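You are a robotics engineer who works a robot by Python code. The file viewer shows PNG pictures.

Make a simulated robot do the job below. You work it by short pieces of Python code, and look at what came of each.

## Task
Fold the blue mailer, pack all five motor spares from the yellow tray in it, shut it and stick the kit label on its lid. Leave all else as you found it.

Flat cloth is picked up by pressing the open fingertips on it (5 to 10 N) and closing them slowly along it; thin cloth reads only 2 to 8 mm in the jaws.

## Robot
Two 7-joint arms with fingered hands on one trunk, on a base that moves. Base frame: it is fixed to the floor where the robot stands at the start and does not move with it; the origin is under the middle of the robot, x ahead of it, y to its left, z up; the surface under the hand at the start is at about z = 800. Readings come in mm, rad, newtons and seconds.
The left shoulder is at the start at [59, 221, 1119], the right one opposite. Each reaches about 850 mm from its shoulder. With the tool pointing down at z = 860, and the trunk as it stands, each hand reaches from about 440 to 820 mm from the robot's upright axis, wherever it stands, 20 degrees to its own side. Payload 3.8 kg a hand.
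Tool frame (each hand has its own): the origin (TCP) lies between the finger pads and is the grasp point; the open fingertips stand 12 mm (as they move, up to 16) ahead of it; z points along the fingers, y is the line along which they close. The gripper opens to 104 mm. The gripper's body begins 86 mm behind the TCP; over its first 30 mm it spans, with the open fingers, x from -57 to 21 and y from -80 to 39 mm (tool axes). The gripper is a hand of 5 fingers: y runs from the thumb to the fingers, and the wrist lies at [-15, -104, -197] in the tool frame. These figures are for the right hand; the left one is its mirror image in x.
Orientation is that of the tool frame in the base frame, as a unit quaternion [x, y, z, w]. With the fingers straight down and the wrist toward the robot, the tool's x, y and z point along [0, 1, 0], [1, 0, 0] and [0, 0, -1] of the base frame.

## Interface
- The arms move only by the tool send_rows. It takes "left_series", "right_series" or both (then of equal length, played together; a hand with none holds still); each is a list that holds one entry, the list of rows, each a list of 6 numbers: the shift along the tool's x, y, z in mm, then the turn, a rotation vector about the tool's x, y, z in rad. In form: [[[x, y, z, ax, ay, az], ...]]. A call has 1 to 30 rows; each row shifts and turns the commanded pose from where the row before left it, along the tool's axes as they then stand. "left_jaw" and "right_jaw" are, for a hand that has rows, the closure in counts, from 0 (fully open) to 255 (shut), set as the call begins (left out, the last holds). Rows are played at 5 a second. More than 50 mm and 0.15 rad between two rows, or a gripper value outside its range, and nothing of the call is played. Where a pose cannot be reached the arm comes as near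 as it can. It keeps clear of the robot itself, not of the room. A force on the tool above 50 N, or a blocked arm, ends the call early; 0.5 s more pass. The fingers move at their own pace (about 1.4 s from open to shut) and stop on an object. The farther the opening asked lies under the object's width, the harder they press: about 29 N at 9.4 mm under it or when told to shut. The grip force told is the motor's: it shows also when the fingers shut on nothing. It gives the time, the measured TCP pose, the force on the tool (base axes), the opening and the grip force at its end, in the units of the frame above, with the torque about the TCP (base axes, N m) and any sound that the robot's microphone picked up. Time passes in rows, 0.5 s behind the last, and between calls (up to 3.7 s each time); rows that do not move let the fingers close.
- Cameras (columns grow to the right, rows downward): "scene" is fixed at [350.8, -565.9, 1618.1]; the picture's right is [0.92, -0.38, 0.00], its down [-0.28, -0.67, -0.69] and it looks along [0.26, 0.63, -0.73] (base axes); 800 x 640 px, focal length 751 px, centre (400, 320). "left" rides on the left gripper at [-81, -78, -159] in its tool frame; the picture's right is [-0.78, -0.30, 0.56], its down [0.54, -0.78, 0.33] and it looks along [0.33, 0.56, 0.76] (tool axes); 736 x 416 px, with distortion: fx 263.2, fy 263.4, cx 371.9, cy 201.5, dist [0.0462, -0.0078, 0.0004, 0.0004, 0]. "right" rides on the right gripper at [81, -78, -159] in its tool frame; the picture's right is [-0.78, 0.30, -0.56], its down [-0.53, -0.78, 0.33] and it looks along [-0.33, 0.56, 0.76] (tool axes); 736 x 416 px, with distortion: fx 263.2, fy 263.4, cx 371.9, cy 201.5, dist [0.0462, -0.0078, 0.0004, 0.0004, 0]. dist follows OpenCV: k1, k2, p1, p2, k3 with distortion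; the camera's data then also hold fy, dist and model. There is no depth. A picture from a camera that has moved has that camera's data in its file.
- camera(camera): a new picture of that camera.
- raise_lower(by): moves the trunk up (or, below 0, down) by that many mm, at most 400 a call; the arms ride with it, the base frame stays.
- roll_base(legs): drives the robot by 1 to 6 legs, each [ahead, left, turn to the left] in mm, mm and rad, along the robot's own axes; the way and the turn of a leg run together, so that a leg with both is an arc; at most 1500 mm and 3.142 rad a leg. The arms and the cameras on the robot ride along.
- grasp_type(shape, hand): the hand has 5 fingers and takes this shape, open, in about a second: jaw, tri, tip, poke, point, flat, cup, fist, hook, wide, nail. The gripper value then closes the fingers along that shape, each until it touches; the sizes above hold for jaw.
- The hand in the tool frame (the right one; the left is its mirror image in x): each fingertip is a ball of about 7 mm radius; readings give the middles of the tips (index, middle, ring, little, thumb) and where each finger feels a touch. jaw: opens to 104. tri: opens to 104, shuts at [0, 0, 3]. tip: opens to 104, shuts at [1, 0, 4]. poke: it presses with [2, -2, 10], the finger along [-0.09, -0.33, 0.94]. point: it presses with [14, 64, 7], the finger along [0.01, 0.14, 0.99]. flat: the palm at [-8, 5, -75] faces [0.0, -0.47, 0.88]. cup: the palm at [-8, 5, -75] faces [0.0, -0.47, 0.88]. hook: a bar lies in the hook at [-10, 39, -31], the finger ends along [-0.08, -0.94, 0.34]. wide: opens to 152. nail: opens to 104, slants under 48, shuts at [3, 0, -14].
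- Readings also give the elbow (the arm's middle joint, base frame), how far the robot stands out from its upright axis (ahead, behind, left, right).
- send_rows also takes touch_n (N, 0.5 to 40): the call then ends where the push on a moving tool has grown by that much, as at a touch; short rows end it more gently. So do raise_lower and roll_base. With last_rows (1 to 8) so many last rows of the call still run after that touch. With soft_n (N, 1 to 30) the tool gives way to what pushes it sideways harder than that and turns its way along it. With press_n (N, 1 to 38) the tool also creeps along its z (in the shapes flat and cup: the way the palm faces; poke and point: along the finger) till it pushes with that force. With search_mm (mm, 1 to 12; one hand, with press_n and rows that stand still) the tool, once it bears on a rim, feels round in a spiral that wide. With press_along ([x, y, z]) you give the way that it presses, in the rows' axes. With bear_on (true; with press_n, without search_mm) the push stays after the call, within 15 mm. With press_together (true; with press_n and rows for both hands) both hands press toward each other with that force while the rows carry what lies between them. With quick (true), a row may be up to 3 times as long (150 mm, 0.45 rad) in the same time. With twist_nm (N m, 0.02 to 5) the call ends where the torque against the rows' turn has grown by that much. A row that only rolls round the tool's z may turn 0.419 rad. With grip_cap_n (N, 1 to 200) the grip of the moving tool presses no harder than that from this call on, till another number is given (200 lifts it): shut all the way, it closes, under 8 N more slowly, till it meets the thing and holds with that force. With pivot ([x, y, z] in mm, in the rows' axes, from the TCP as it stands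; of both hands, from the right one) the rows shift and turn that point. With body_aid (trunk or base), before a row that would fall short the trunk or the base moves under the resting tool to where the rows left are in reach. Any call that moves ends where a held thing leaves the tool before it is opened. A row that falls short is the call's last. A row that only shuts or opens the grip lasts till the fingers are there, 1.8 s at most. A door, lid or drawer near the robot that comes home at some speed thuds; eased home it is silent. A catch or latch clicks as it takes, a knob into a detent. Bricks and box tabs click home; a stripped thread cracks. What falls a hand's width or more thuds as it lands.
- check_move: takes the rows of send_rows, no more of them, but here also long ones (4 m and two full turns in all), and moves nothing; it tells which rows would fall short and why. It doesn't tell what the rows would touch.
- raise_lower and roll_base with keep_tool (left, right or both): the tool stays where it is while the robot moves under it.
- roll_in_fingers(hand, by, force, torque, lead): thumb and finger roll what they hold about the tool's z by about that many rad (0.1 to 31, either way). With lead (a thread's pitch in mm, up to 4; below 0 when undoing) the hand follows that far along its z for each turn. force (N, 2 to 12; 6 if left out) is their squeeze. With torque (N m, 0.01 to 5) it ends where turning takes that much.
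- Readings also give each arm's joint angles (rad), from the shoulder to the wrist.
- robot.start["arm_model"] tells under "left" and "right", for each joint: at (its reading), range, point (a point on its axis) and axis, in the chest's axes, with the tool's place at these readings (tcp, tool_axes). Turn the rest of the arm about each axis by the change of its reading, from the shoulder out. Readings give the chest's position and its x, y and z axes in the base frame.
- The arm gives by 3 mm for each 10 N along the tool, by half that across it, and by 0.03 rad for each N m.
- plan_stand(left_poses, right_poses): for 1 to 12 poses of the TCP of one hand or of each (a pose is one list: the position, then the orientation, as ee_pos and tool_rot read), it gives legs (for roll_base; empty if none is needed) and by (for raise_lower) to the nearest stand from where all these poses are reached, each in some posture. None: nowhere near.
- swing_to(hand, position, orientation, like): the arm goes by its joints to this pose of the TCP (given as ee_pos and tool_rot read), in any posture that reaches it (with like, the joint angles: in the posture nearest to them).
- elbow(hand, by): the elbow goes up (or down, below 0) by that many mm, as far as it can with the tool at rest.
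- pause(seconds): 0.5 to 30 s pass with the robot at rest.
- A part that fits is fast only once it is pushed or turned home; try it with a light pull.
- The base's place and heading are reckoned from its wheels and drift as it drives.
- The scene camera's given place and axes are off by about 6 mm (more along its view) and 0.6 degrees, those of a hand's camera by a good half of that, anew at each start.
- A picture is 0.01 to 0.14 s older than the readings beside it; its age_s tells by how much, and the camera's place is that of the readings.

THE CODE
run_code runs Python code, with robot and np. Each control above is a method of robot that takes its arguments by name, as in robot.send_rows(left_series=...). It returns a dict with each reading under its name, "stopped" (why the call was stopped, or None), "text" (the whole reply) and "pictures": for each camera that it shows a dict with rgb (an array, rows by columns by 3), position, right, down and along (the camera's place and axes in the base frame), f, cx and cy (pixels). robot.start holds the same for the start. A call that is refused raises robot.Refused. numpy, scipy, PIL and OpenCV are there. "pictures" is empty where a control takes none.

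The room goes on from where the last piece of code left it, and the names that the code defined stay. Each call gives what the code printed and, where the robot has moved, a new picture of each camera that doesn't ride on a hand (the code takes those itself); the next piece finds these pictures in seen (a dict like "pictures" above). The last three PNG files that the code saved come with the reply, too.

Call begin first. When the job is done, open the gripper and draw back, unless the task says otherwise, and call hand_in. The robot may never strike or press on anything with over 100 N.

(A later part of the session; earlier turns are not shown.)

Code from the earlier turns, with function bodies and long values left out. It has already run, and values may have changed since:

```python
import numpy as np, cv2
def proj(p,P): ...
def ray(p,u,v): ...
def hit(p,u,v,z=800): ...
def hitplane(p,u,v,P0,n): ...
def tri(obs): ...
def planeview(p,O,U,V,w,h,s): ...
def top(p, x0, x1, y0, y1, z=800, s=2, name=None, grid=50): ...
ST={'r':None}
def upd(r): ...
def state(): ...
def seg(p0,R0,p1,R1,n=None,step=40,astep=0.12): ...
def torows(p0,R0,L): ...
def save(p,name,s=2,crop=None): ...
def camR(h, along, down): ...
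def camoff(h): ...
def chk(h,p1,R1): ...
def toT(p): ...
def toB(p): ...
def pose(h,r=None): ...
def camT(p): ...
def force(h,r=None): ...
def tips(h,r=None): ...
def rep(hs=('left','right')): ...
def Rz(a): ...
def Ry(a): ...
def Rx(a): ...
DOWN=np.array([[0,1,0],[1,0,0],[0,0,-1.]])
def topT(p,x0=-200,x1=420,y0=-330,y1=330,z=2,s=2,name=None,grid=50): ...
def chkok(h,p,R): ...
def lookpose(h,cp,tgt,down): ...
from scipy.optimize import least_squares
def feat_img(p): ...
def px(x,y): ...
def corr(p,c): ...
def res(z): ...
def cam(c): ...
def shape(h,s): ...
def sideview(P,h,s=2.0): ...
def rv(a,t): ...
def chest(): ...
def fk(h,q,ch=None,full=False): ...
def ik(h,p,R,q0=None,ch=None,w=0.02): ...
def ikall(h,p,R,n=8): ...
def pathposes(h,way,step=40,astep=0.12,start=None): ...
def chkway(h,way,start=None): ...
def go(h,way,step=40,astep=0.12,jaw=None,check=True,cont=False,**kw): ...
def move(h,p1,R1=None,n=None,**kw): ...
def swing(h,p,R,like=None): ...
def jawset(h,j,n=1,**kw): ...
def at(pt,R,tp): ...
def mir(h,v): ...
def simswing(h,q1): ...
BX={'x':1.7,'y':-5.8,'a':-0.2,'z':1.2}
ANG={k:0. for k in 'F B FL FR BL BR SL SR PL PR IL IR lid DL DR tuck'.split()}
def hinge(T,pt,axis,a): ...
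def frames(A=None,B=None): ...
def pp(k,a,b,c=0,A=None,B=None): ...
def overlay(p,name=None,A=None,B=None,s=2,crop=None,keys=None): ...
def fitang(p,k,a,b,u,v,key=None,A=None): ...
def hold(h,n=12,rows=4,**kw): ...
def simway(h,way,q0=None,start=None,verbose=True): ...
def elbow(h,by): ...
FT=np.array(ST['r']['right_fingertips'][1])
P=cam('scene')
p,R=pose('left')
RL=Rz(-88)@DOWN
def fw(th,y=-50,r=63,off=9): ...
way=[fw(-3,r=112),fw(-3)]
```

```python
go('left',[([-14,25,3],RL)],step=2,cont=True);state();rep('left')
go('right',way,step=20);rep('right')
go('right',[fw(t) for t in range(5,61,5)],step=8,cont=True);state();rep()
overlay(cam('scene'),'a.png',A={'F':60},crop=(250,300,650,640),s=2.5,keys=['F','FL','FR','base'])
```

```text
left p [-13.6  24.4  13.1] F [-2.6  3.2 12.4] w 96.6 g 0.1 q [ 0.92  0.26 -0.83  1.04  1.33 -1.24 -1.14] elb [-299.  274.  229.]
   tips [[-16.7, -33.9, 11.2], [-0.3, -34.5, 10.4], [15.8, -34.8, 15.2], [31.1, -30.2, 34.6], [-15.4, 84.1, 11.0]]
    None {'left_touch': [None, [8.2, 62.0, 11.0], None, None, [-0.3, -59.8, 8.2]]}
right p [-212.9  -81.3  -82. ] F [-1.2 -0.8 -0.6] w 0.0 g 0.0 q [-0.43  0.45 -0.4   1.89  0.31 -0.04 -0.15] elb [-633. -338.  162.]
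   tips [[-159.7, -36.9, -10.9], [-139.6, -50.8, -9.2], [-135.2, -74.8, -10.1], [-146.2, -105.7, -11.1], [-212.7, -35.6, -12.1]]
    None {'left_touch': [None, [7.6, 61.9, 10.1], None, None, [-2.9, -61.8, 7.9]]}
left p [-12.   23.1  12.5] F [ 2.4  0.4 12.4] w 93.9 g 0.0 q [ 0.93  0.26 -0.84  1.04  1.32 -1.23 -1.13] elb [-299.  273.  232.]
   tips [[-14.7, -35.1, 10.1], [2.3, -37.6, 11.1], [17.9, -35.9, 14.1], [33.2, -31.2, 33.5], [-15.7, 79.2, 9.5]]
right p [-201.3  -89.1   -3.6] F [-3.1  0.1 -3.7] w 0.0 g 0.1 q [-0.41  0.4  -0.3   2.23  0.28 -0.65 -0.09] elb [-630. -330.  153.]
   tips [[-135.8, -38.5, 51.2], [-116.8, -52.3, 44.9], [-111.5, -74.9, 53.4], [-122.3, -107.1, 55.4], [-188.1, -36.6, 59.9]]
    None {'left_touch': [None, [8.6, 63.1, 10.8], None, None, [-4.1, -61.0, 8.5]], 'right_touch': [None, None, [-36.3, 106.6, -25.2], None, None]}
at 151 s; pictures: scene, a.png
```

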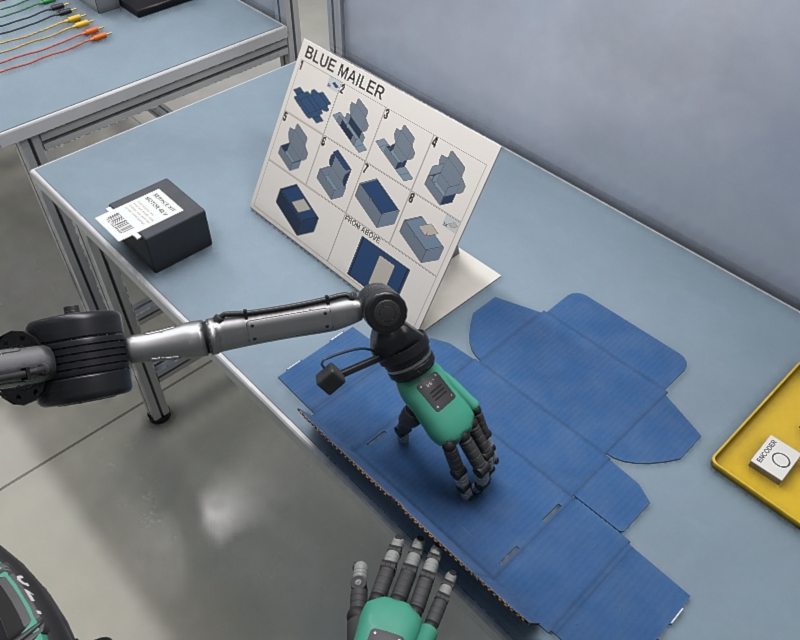

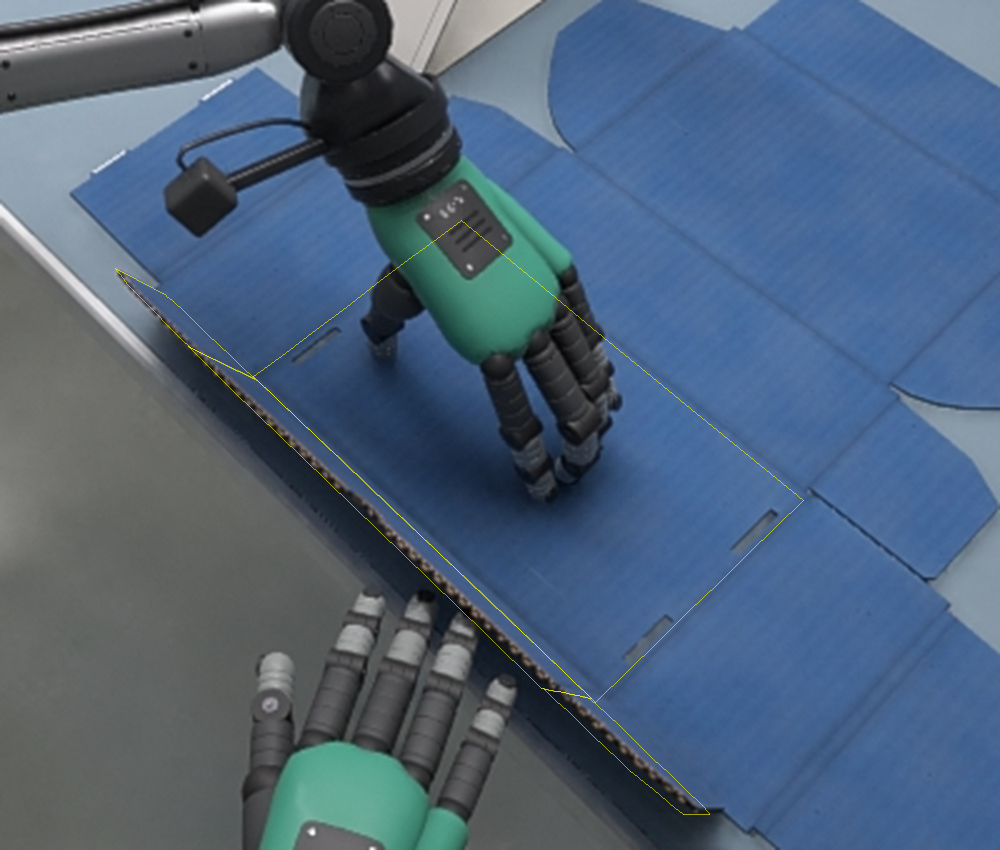

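```python
go('right',[fw(t) for t in range(65,101,5)],step=8,cont=True);state();rep()
Pa=cam('left');Sa=cam('scene')
go('right',[fw(t) for t in (90,80,70,60)],step=8,cont=True);state();rep()
Pb=cam('left');Sb=cam('scene')
overlay(Sa,'a.png',A={'F':102},crop=(250,300,750,640),s=2.5,keys=['F','FL','FR','base'])
overlay(Sb,'b.png',A={'F':88},crop=(250,300,750,640),s=2.5,keys=['F','FL','FR','base'])
overlay(Pb,'c.png',A={'F':88},keys=['F','FL','FR','base'])
```

```text
left p [-11.4  21.1  13.8] F [ 2.5 -2.2 11.8] w 95.7 g 0.0 q [ 0.93  0.26 -0.83  1.04  1.32 -1.23 -1.13] elb [-299.  273.  232.]
   tips [[-14.2, -37.2, 11.7], [1.5, -37.5, 11.4], [18.3, -38.0, 15.7], [33.6, -33.3, 35.1], [-14.1, 77.6, 10.2]]
right p [-164.2  -91.6   21. ] F [-3.3  0.  -1.1] w 0.0 g 0.1 q [-0.2   0.38 -0.31  2.22  0.32 -0.92 -0.06] elb [-576. -320.  134.]
   tips [[-94.8, -37.8, 67.5], [-75.4, -51.4, 60.8], [-69.5, -74.5, 71.5], [-80.5, -106.1, 74.4], [-146.2, -35.6, 80.3]]
    None {'left_touch': [None, [7.2, 62.1, 12.1], None, None, [-2.2, -60.1, 9.5]], 'right_touch': [None, None, [-36.9, 107.5, -27.7], None, None]}
left p [-11.2  21.3  13.6] F [ 2.3 -1.6 11.7] w 94.0 g 0.0 q [ 0.93  0.26 -0.83  1.04  1.32 -1.23 -1.13] elb [-298.  278.  232.]
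   tips [[-14.0, -36.9, 11.6], [1.6, -37.3, 11.3], [18.5, -37.7, 15.6], [33.8, -33.0, 35.0], [-14.6, 78.3, 11.7]]
right p [-200.8  -89.6   -1.5] F [-0.1 -0.1 -0.3] w 0.0 g 0.1 q [-0.41  0.41 -0.3   2.24  0.27 -0.64 -0.08] elb [-631. -327.  154.]
   tips [[-135.6, -39.0, 53.9], [-115.7, -52.3, 48.1], [-112.5, -78.2, 54.2], [-122.2, -107.6, 58.2], [-188.0, -37.0, 62.1]]
    None {'left_touch': [None, [8.1, 61.5, 11.1], None, None, [-3.8, -62.3, 8.2]]}
at 160 s; pictures: scene, a.png, b.png, c.png
```

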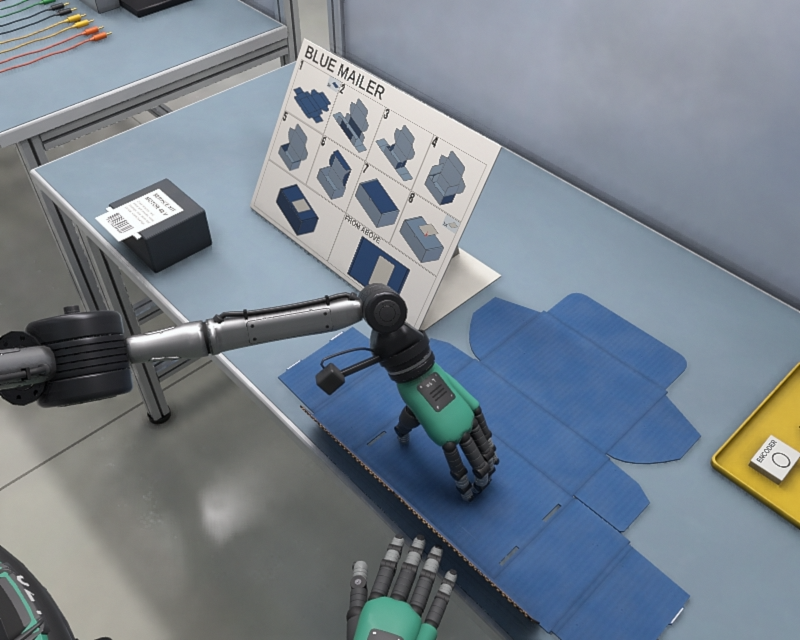

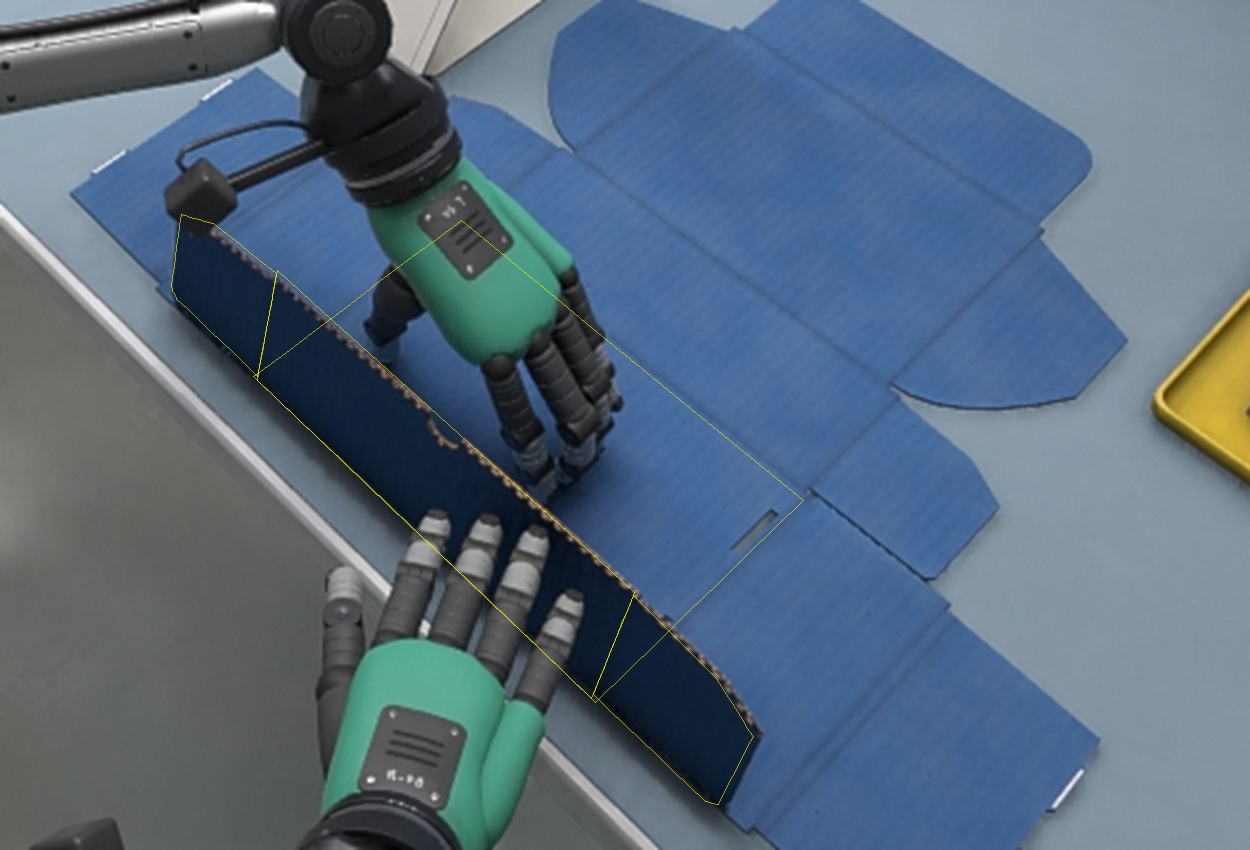

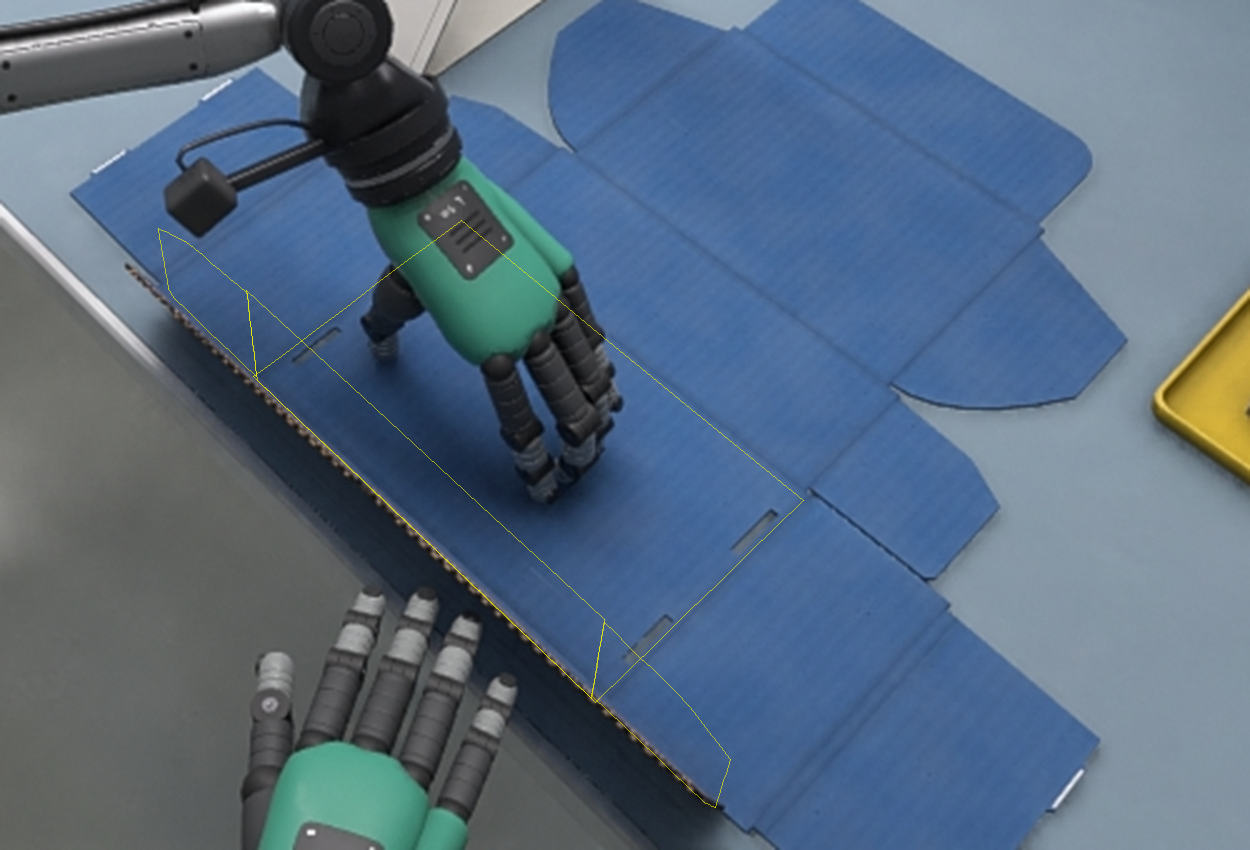

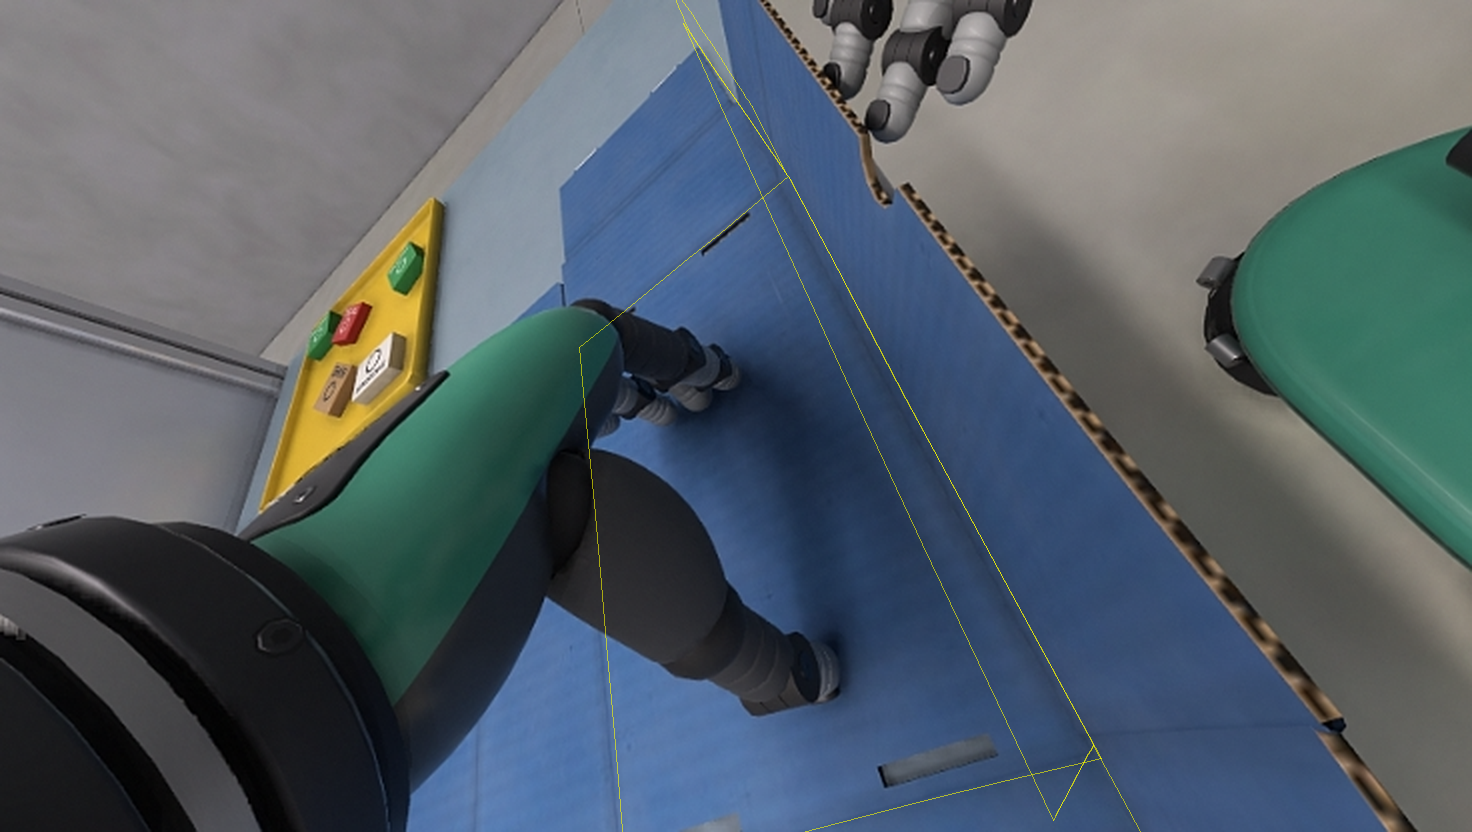

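```python
lib6 = r'''
from scipy.optimize import minimize
from scipy.ndimage import map_coordinates
def fitpts(obs,keys,pose_free=True,verbose=True):
    # obs: (picture, panel, a, b, u, v)
    x0=[BX['x'],BX['y'],BX['a']]+[ANG[k] for k in keys]
    def f(x):
        B=dict(x=x[0],y=x[1],a=x[2]) if pose_free else {};Fm=frames(dict(zip(keys,x[3:])),B)
        return np.concatenate([np.nan_to_num(proj(p,(Fm[k]@[a,b,0,1])[:3])[0]-[u,v],nan=500) for p,k,a,b,u,v in obs]+[(np.array(x)-x0)*0.003])
    s=least_squares(f,x0)
    if pose_free: BX.update(x=s.x[0],y=s.x[1],a=s.x[2])
    ANG.update(dict(zip(keys,s.x[3:])))
    if verbose: print({k:round(float(v),1) for k,v in BX.items()},{k:round(float(ANG[k]),1) for k in keys},'res',np.abs(s.fun).max().round(1))
'''
open('lib6.py','w').write(lib6); exec(lib6)
def cs(u,v,crop=(250,300),s=2.5): return (u/s+crop[0]-0.5,v/s+crop[1]-0.5)
fitpts([(Sb,'IL',-71,80,*cs(70,194)),(Sb,'IR',71,-80,*cs(1099,739)),(Sb,'DR',117,-72,*cs(1126,340)),(Sb,'lid',150,-110,*cs(1043,231)),(Pb,'F',-81.5,118,1338/2,722/2)],['F'])
move('left',[-11,21,30],step=10);move('left',[32,25,24],RL);go('left',[([32,25,4],RL)],step=3,cont=True);state();rep('left')
def fw(th,y=-45,r=58,off=9):
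    t=np.radians(th);pt=np.array([-73,y,1])+r*np.array([-np.cos(t),0,np.sin(t)])+off*np.array([-np.sin(t),0,-np.cos(t)])
    return at(pt,Rz(25)@Ry(-32+max(0,th)*0.2)@DOWN,FT)
go('right',[fw(t) for t in range(60,121,10)],step=8);state();rep()
Pa=cam('left');Sa=cam('scene')
go('right',[fw(t) for t in (110,100,90,80,70,60)],step=8,cont=True);state();rep('right')
Pb=cam('left');Sb=cam('scene')
overlay(Pa,'a.png',A={'F':122},keys=['F','FL','FR','base'])
overlay(Pb,'b.png',A={'F':80},keys=['F','FL','FR','base'])
```

```text
{'x': 7.5, 'y': 2.1, 'a': -0.9, 'z': 1.2} {'F': -45.6} res 9.2
left p [32.9 23.8 12.7] F [-2.   2.8 14.7] w 97.7 g 0.1 q [ 1.11  0.07 -0.8   0.56  1.36 -1.24 -1.37] elb [-266.  217.  272.]
   tips [[29.8, -34.4, 10.8], [45.2, -35.4, 11.4], [62.3, -35.4, 14.7], [77.7, -30.7, 34.0], [30.5, 83.1, 9.8]]
    None {'left_touch': [None, [8.9, 62.2, 11.7], None, None, [0.1, -59.5, 7.5]]}
left p [34.2 23.2 12.8] F [ 0.9  1.4 13.9] w 95.3 g 0.1 q [ 1.11  0.07 -0.8   0.57  1.35 -1.24 -1.36] elb [-266.  221.  274.]
   tips [[31.2, -35.0, 10.6], [47.8, -36.1, 9.8], [63.8, -35.9, 14.5], [79.2, -31.4, 33.9], [31.4, 80.2, 9.7]]
right p [-148.4  -78.6   22.6] F [-3.2  0.   0.3] w 0.0 g 0.0 q [-0.09  0.24 -0.36  2.17  0.15 -1.12  0.02] elb [-548. -278.  120.]
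   tips [[-70.7, -29.5, 60.2], [-52.0, -45.5, 60.7], [-48.3, -69.4, 64.0], [-62.0, -98.5, 69.5], [-120.4, -21.9, 77.0]]
    None {'left_touch': [None, [8.2, 63.2, 10.5], None, None, [-2.8, -61.6, 8.0]], 'right_touch': [None, [-15.1, 113.5, -21.7], [-38.2, 107.6, -27.0], None, None]}
right p [-198.9  -74.9   -9.1] F [-0.   0.3 -0.2] w 0.0 g 0.0 q [-0.42  0.3  -0.35  2.22  0.06 -0.65  0.03] elb [-639. -302.  143.]
   tips [[-129.7, -29.9, 46.2], [-109.5, -46.4, 44.8], [-109.2, -69.7, 47.3], [-122.4, -99.5, 50.9], [-181.7, -23.3, 54.3]]
    None {'left_touch': [None, [7.7, 62.2, 11.1], None, None, [-3.2, -61.5, 8.1]]}
at 174 s; pictures: scene, a.png, b.png
```

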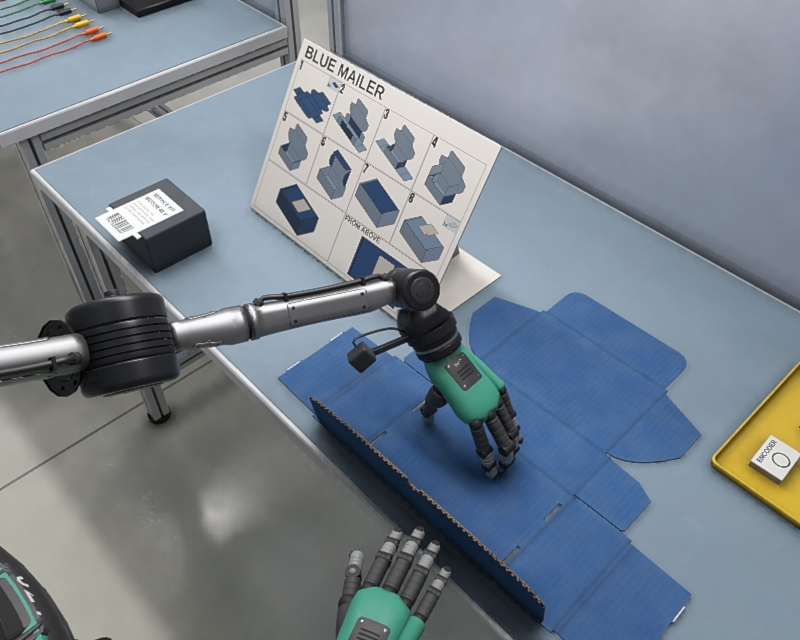

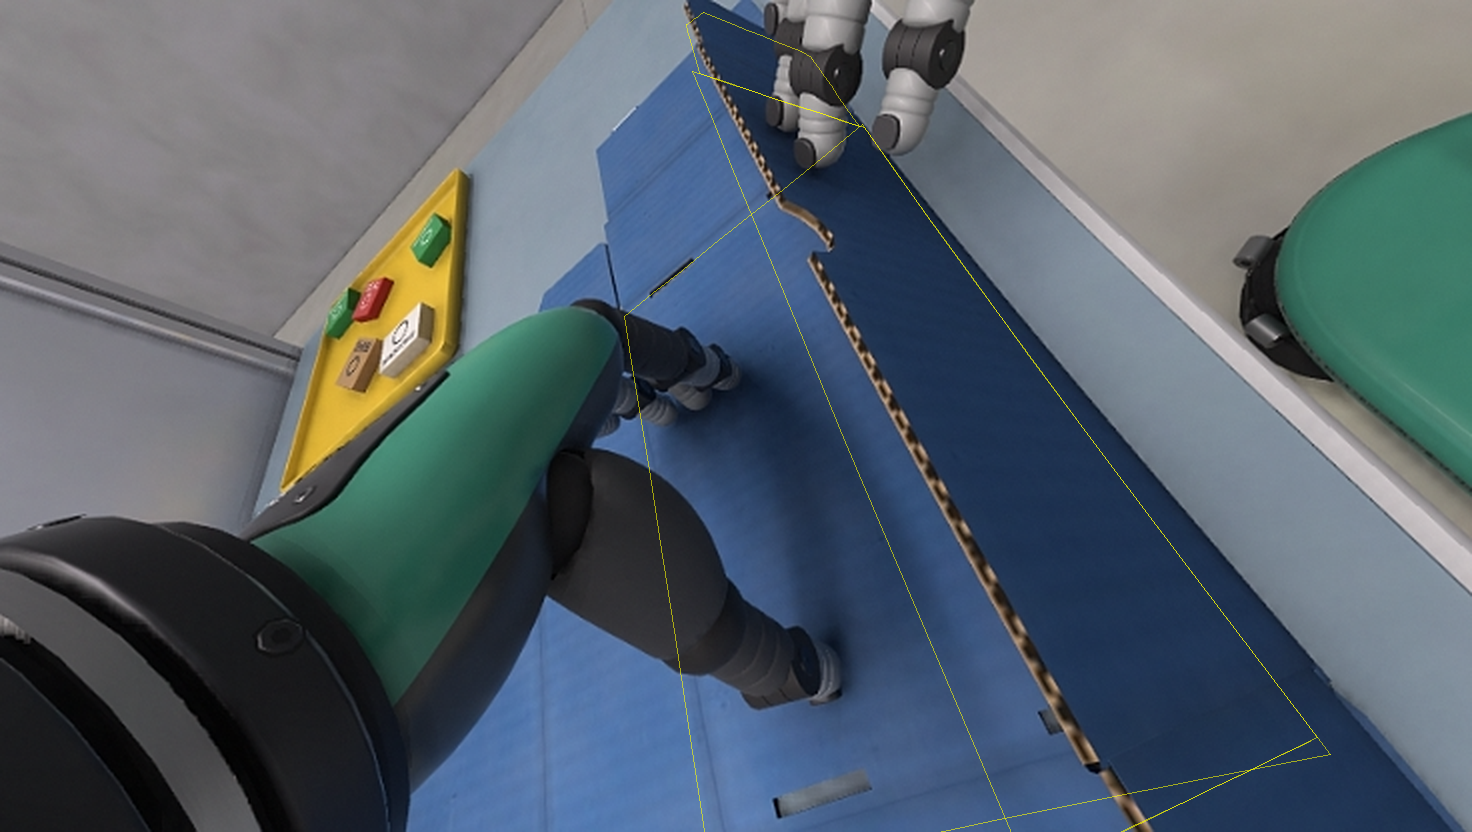

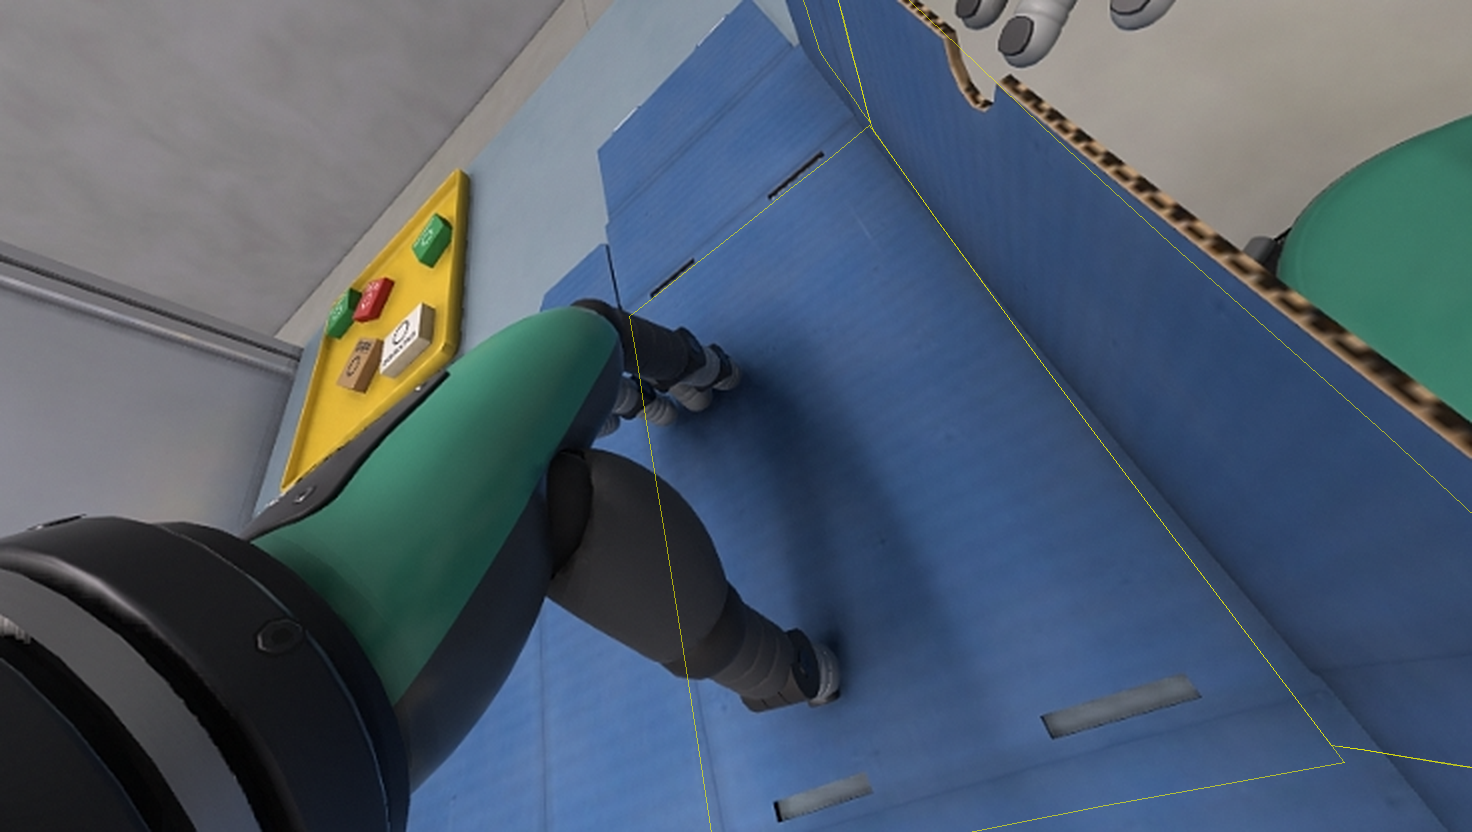

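```python
BX.update(x=3,y=-5.8,a=0.8);ANG['F']=115
base=[(Pa,'base',-39.5,115,1121/2,706/2),(Pa,'base',39.5,115,824/2,795/2),(Pa,'base',39.5,-114,672/2,278/2)]
fitpts([(Pb,'base',-39.5,115,1121/2,706/2),(Pb,'base',39.5,115,824/2,795/2),(Pb,'base',39.5,-114,672/2,278/2),(Pb,'base',-39.5,-114,796/2,175/2),(Pa,'F',-81.5,118,1094/2,768/2),(Pa,'F',-81.5,11,814/2,257/2)],['F'])
ANG['F']=80
fitpts([(Pb,'F',-81.5,11,1006/2,78/2)],['F'],False)
overlay(Sb,'a.png',crop=(250,270,750,640),s=2.5)
```

```text
{'x': 3.9, 'y': -5.9, 'a': 0.9, 'z': 1.2} {'F': 116.5} res 3.9
{'x': 3.9, 'y': -5.9, 'a': 0.9, 'z': 1.2} {'F': 81.5} res 1.6
at 174 s; pictures: a.png
```

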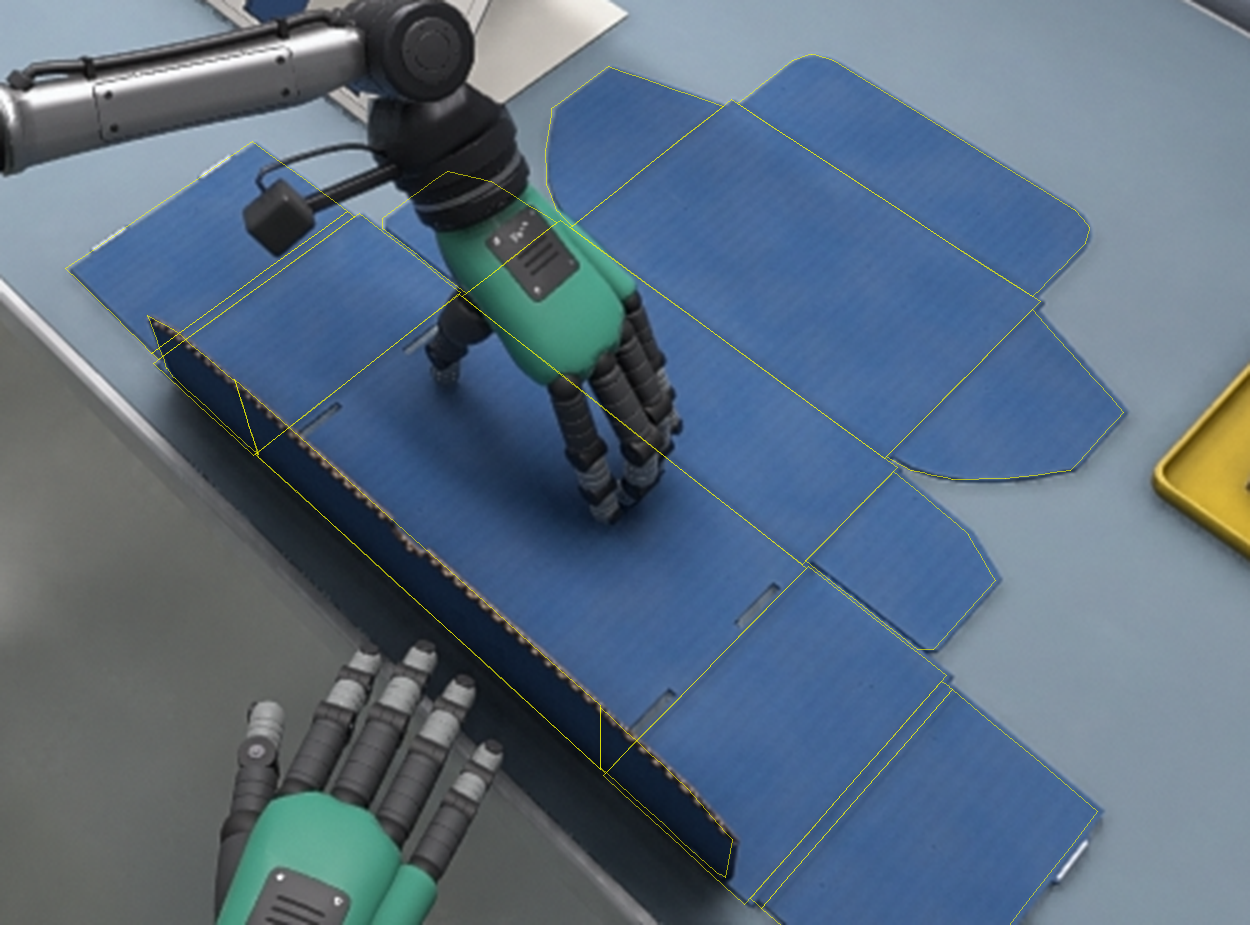

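```python
go('right',[fw(t) for t in (70,80,90,100,110,120,127.5)],step=8);state();rep('right')
Pa=cam('left')
go('right',[fw(t) for t in (110,100,90,80,70,60)],step=10,cont=True);state();rep('right')
Pb=cam('left');Sb=cam('scene')
overlay(Pa,'a.png',A={'F':124},keys=['F','FL','FR','base'])
overlay(Pb,'b.png',A={'F':89},keys=['F','FL','FR','base'])
```

```text
right p [-142.6  -77.    22.8] F [-2.6  0.   0.7] w 0.0 g 0.0 q [-0.04  0.25 -0.36  2.14  0.19 -1.17  0.02] elb [-537. -286.  120.]
   tips [[-64.4, -26.7, 57.6], [-45.4, -41.6, 53.4], [-43.1, -66.8, 56.8], [-54.5, -95.5, 67.1], [-113.6, -19.5, 75.9]]
    None {'left_touch': [None, [8.0, 62.1, 11.2], None, None, [-3.0, -62.3, 8.0]], 'right_touch': [None, [-14.2, 114.4, -18.9], None, None, None]}
right p [-197.9  -73.1   -6.3] F [-0.4  0.2  0. ] w 0.0 g 0.1 q [-0.41  0.32 -0.35  2.22  0.07 -0.66  0.04] elb [-635. -303.  147.]
   tips [[-128.8, -28.2, 49.1], [-109.0, -43.3, 48.8], [-107.8, -68.3, 48.7], [-121.1, -97.7, 53.3], [-180.8, -21.9, 57.4]]
    None {'left_touch': [None, [8.3, 62.1, 10.7], None, None, [-3.0, -60.3, 8.3]]}
at 184 s; pictures: scene, a.png, b.png
```

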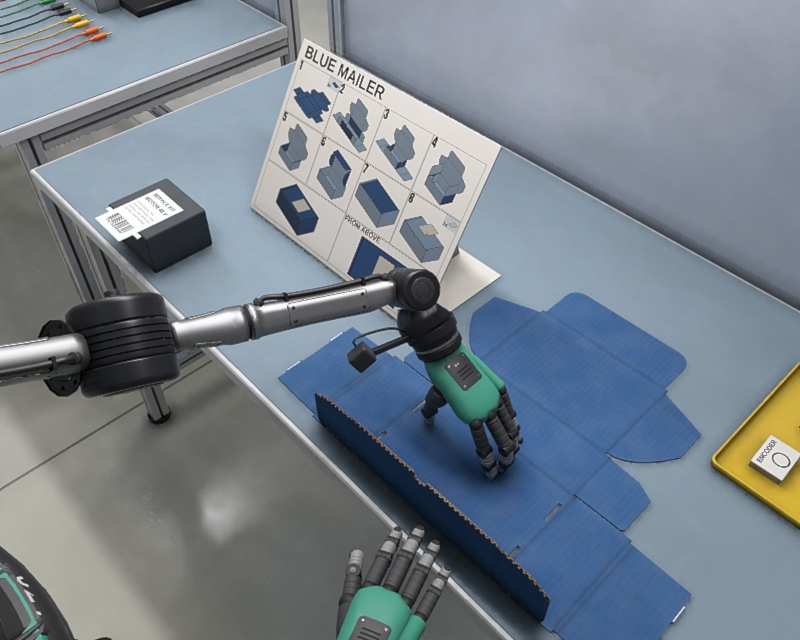

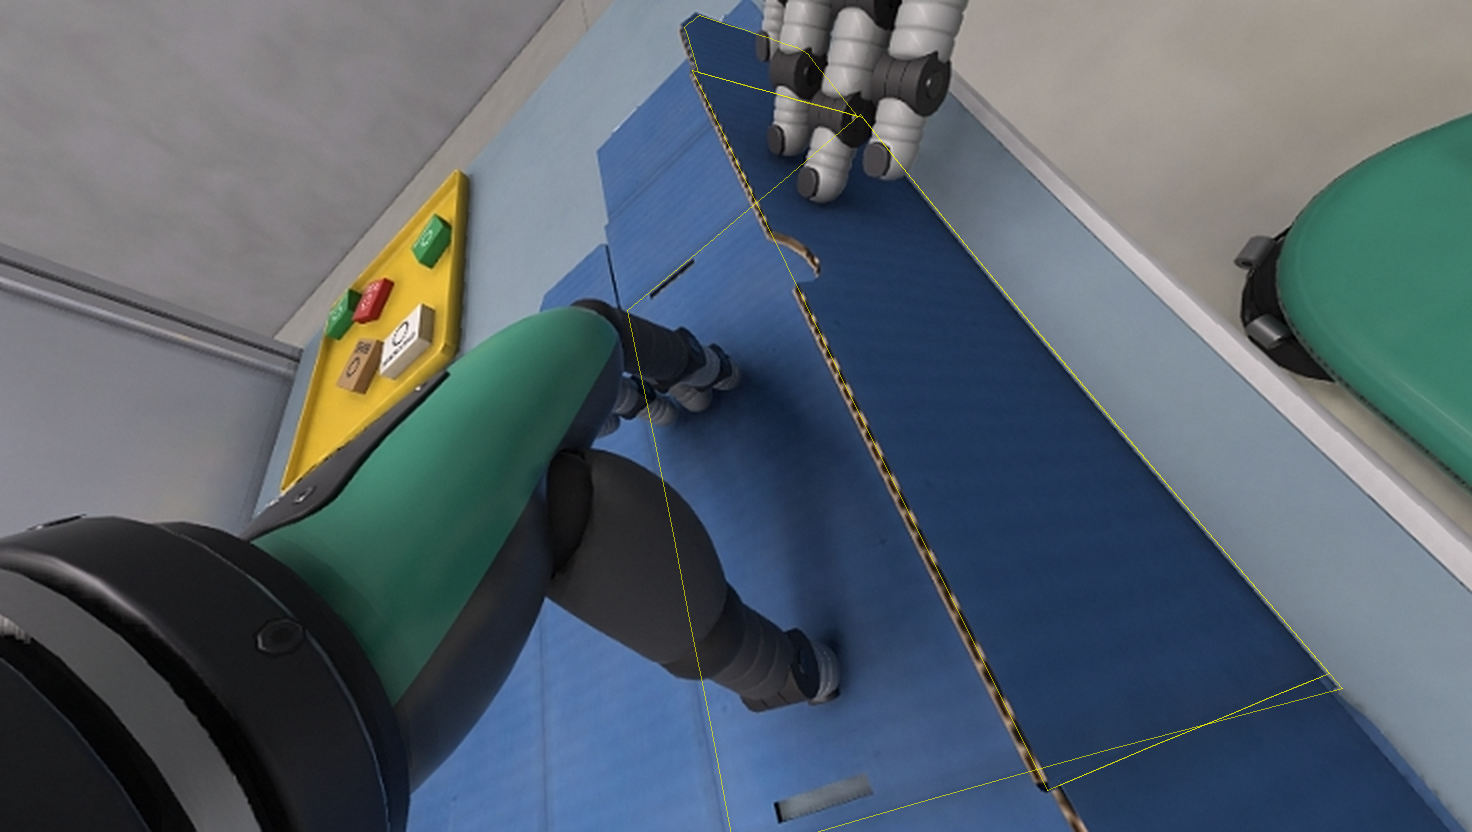

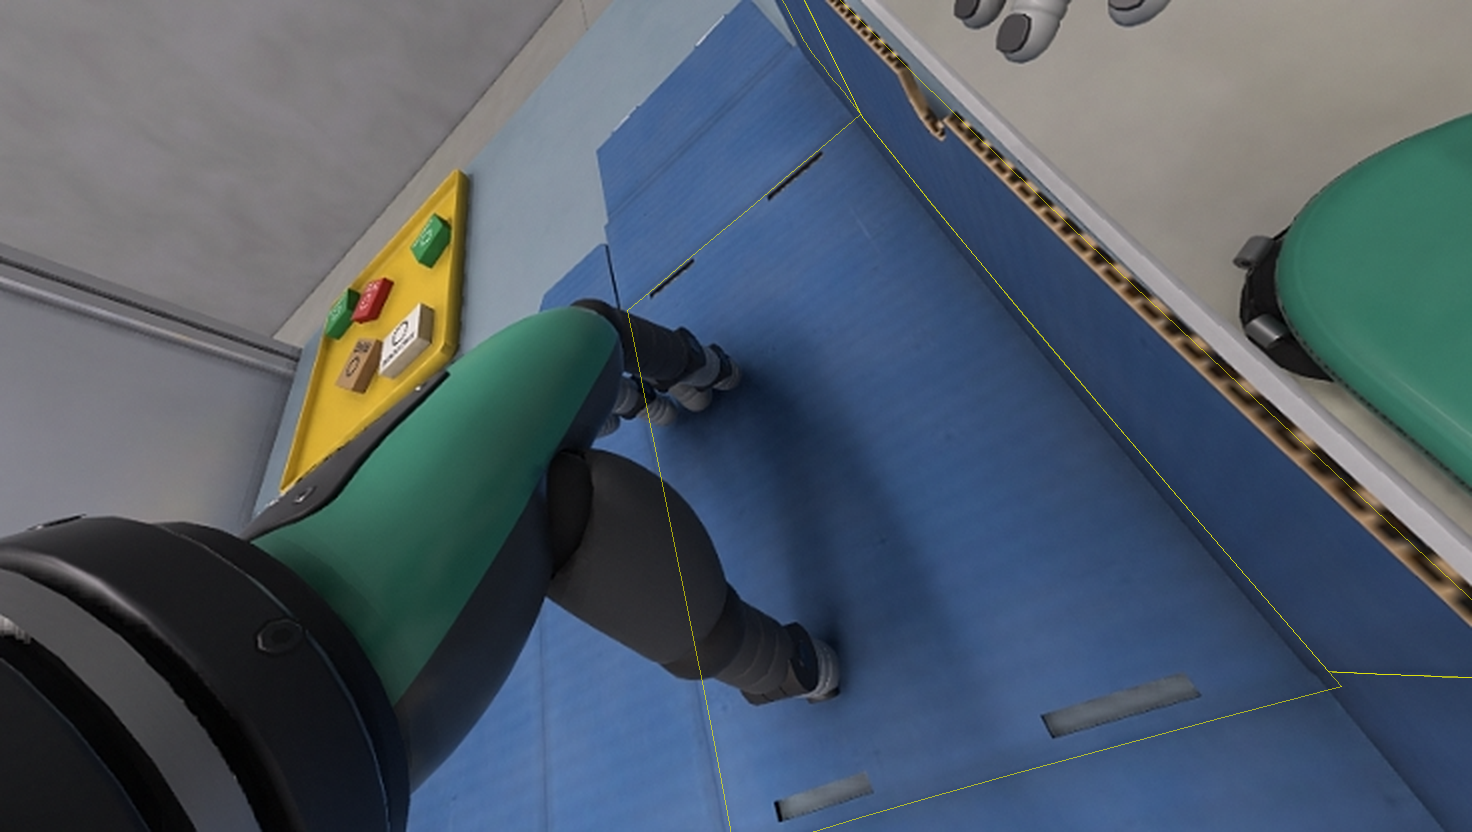

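```python
ANG['F']=89.5
go('right',[at([-130,-120,160],Rz(30)@Ry(-10)@DOWN,FT),([-60,-230,170],Rz(40)@DOWN)])
shape('right','nail');jawset('right',140,3);rep('right');print(ST['r']['right_fingertips'])
P=cam('right');save(P,'a.png',s=6,crop=(290,150,490,330))
go('right',[([10,-150,90],Rz(10)@DOWN)]);rep('right')
P=cam('left');save(P,'b.png',s=2)
```

```text
Traceback (most recent call last):
  File "code34", line 3, in <module>
    go('right',[at([-130,-120,160],Rz(30)@Ry(-10)@DOWN,FT),([-60,-230,170],Rz(40)@DOWN)])
    ~~^^^^^^^^^^^^^^^^^^^^^^^^^^^^^^^^^^^^^^^^^^^^^^^^^^^^^^^^^^^^^^^^^^^^^^^^^^^^^^^^^^^
RuntimeError: right hand would fall short: row 3, 4 (row 3: joint 4 at its end (1 is at the shoulder); short by 14.0 mm and 0.017 rad; another posture of the arm reaches the last pose; with body_aid the robot looks for a place from which the rows are in reach)
at 186 s; pictures: scene
```

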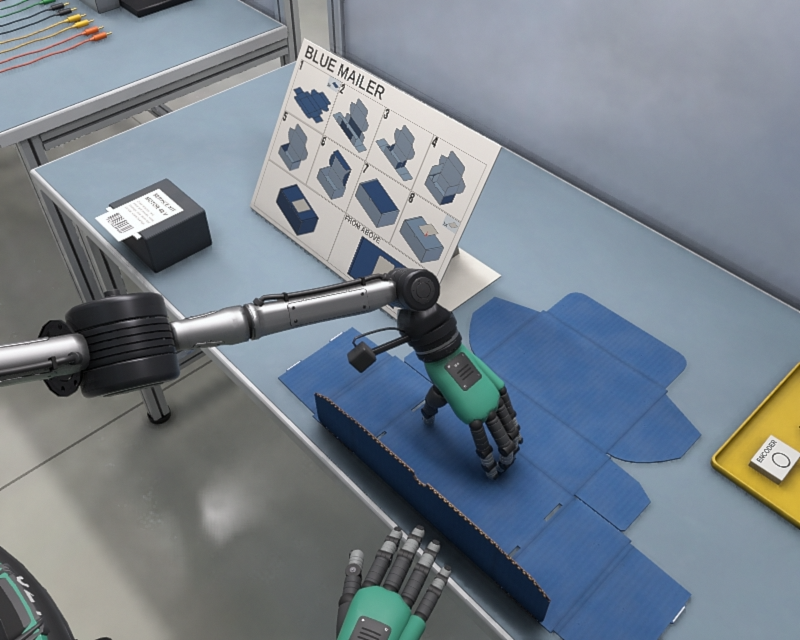

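```python
def tryways(h,ways,**kw):
    for w in ways:
        ok,t=chkway(h,w)
        if ok: return go(h,w,check=False,**kw)
        print(t)
    raise RuntimeError('no way')
Rm=Rz(35)@Ry(-25)@DOWN
tryways('right',[[at([-115,-100,120],Rm,FT),at([-20,-150,150],Rm,FT),([-40,-240,130],Rz(45)@DOWN)],[at([-115,-200,60],Rz(45)@Ry(-28)@DOWN,FT),at([-110,-250,130],Rz(55)@Ry(-28)@DOWN,FT),([-40,-280,130],Rz(45)@DOWN)]])
shape('right','nail');jawset('right',140,3);rep('right');print(ST['r']['right_fingertips'])
P=cam('right');save(P,'a.png',s=6,crop=(290,150,490,330))
go('right',[([5,-165,70],Rz(70)@DOWN)]);rep('right')
P=cam('left');save(P,'b.png',s=2)
```

```text
right p [ -38.8 -241.2  130. ] F [ 0.  0. -0.] w 47.8 g 0.1 q [ 0.68  0.91 -0.52  1.74  1.26 -1.21 -0.34] elb [-403. -443.  263.]
   tips [[-17.5, -219.0, 143.7], [-35.5, -249.3, 176.7], [-25.8, -264.0, 184.6], [-18.5, -272.5, 191.5], [-61.3, -262.1, 144.2]]
    None {'left_touch': [None, [8.0, 62.2, 11.0], None, None, [-2.8, -60.9, 7.9]]}
[[0.6, 30.7, -13.9], [-8.0, -3.7, -46.7], [-25.3, -7.3, -54.6], [-36.4, -8.2, -61.5], [1.2, -30.7, -14.0]]
right p [   2.6 -163.9   67.8] F [-0.  -0.3 -0.7] w 47.8 g 0.1 q [ 0.87  0.57 -0.68  1.29  1.34 -1.28 -0.89] elb [-334. -364.  241.]
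   tips [[12.7, -134.9, 81.7], [8.9, -170.2, 114.5], [23.9, -179.6, 122.3], [34.0, -184.3, 129.2], [-9.2, -192.3, 81.8]]
    None {'left_touch': [None, [7.6, 61.8, 11.2], None, None, [-4.4, -61.8, 8.2]]}
at 197 s; pictures: scene, a.png, b.png
```

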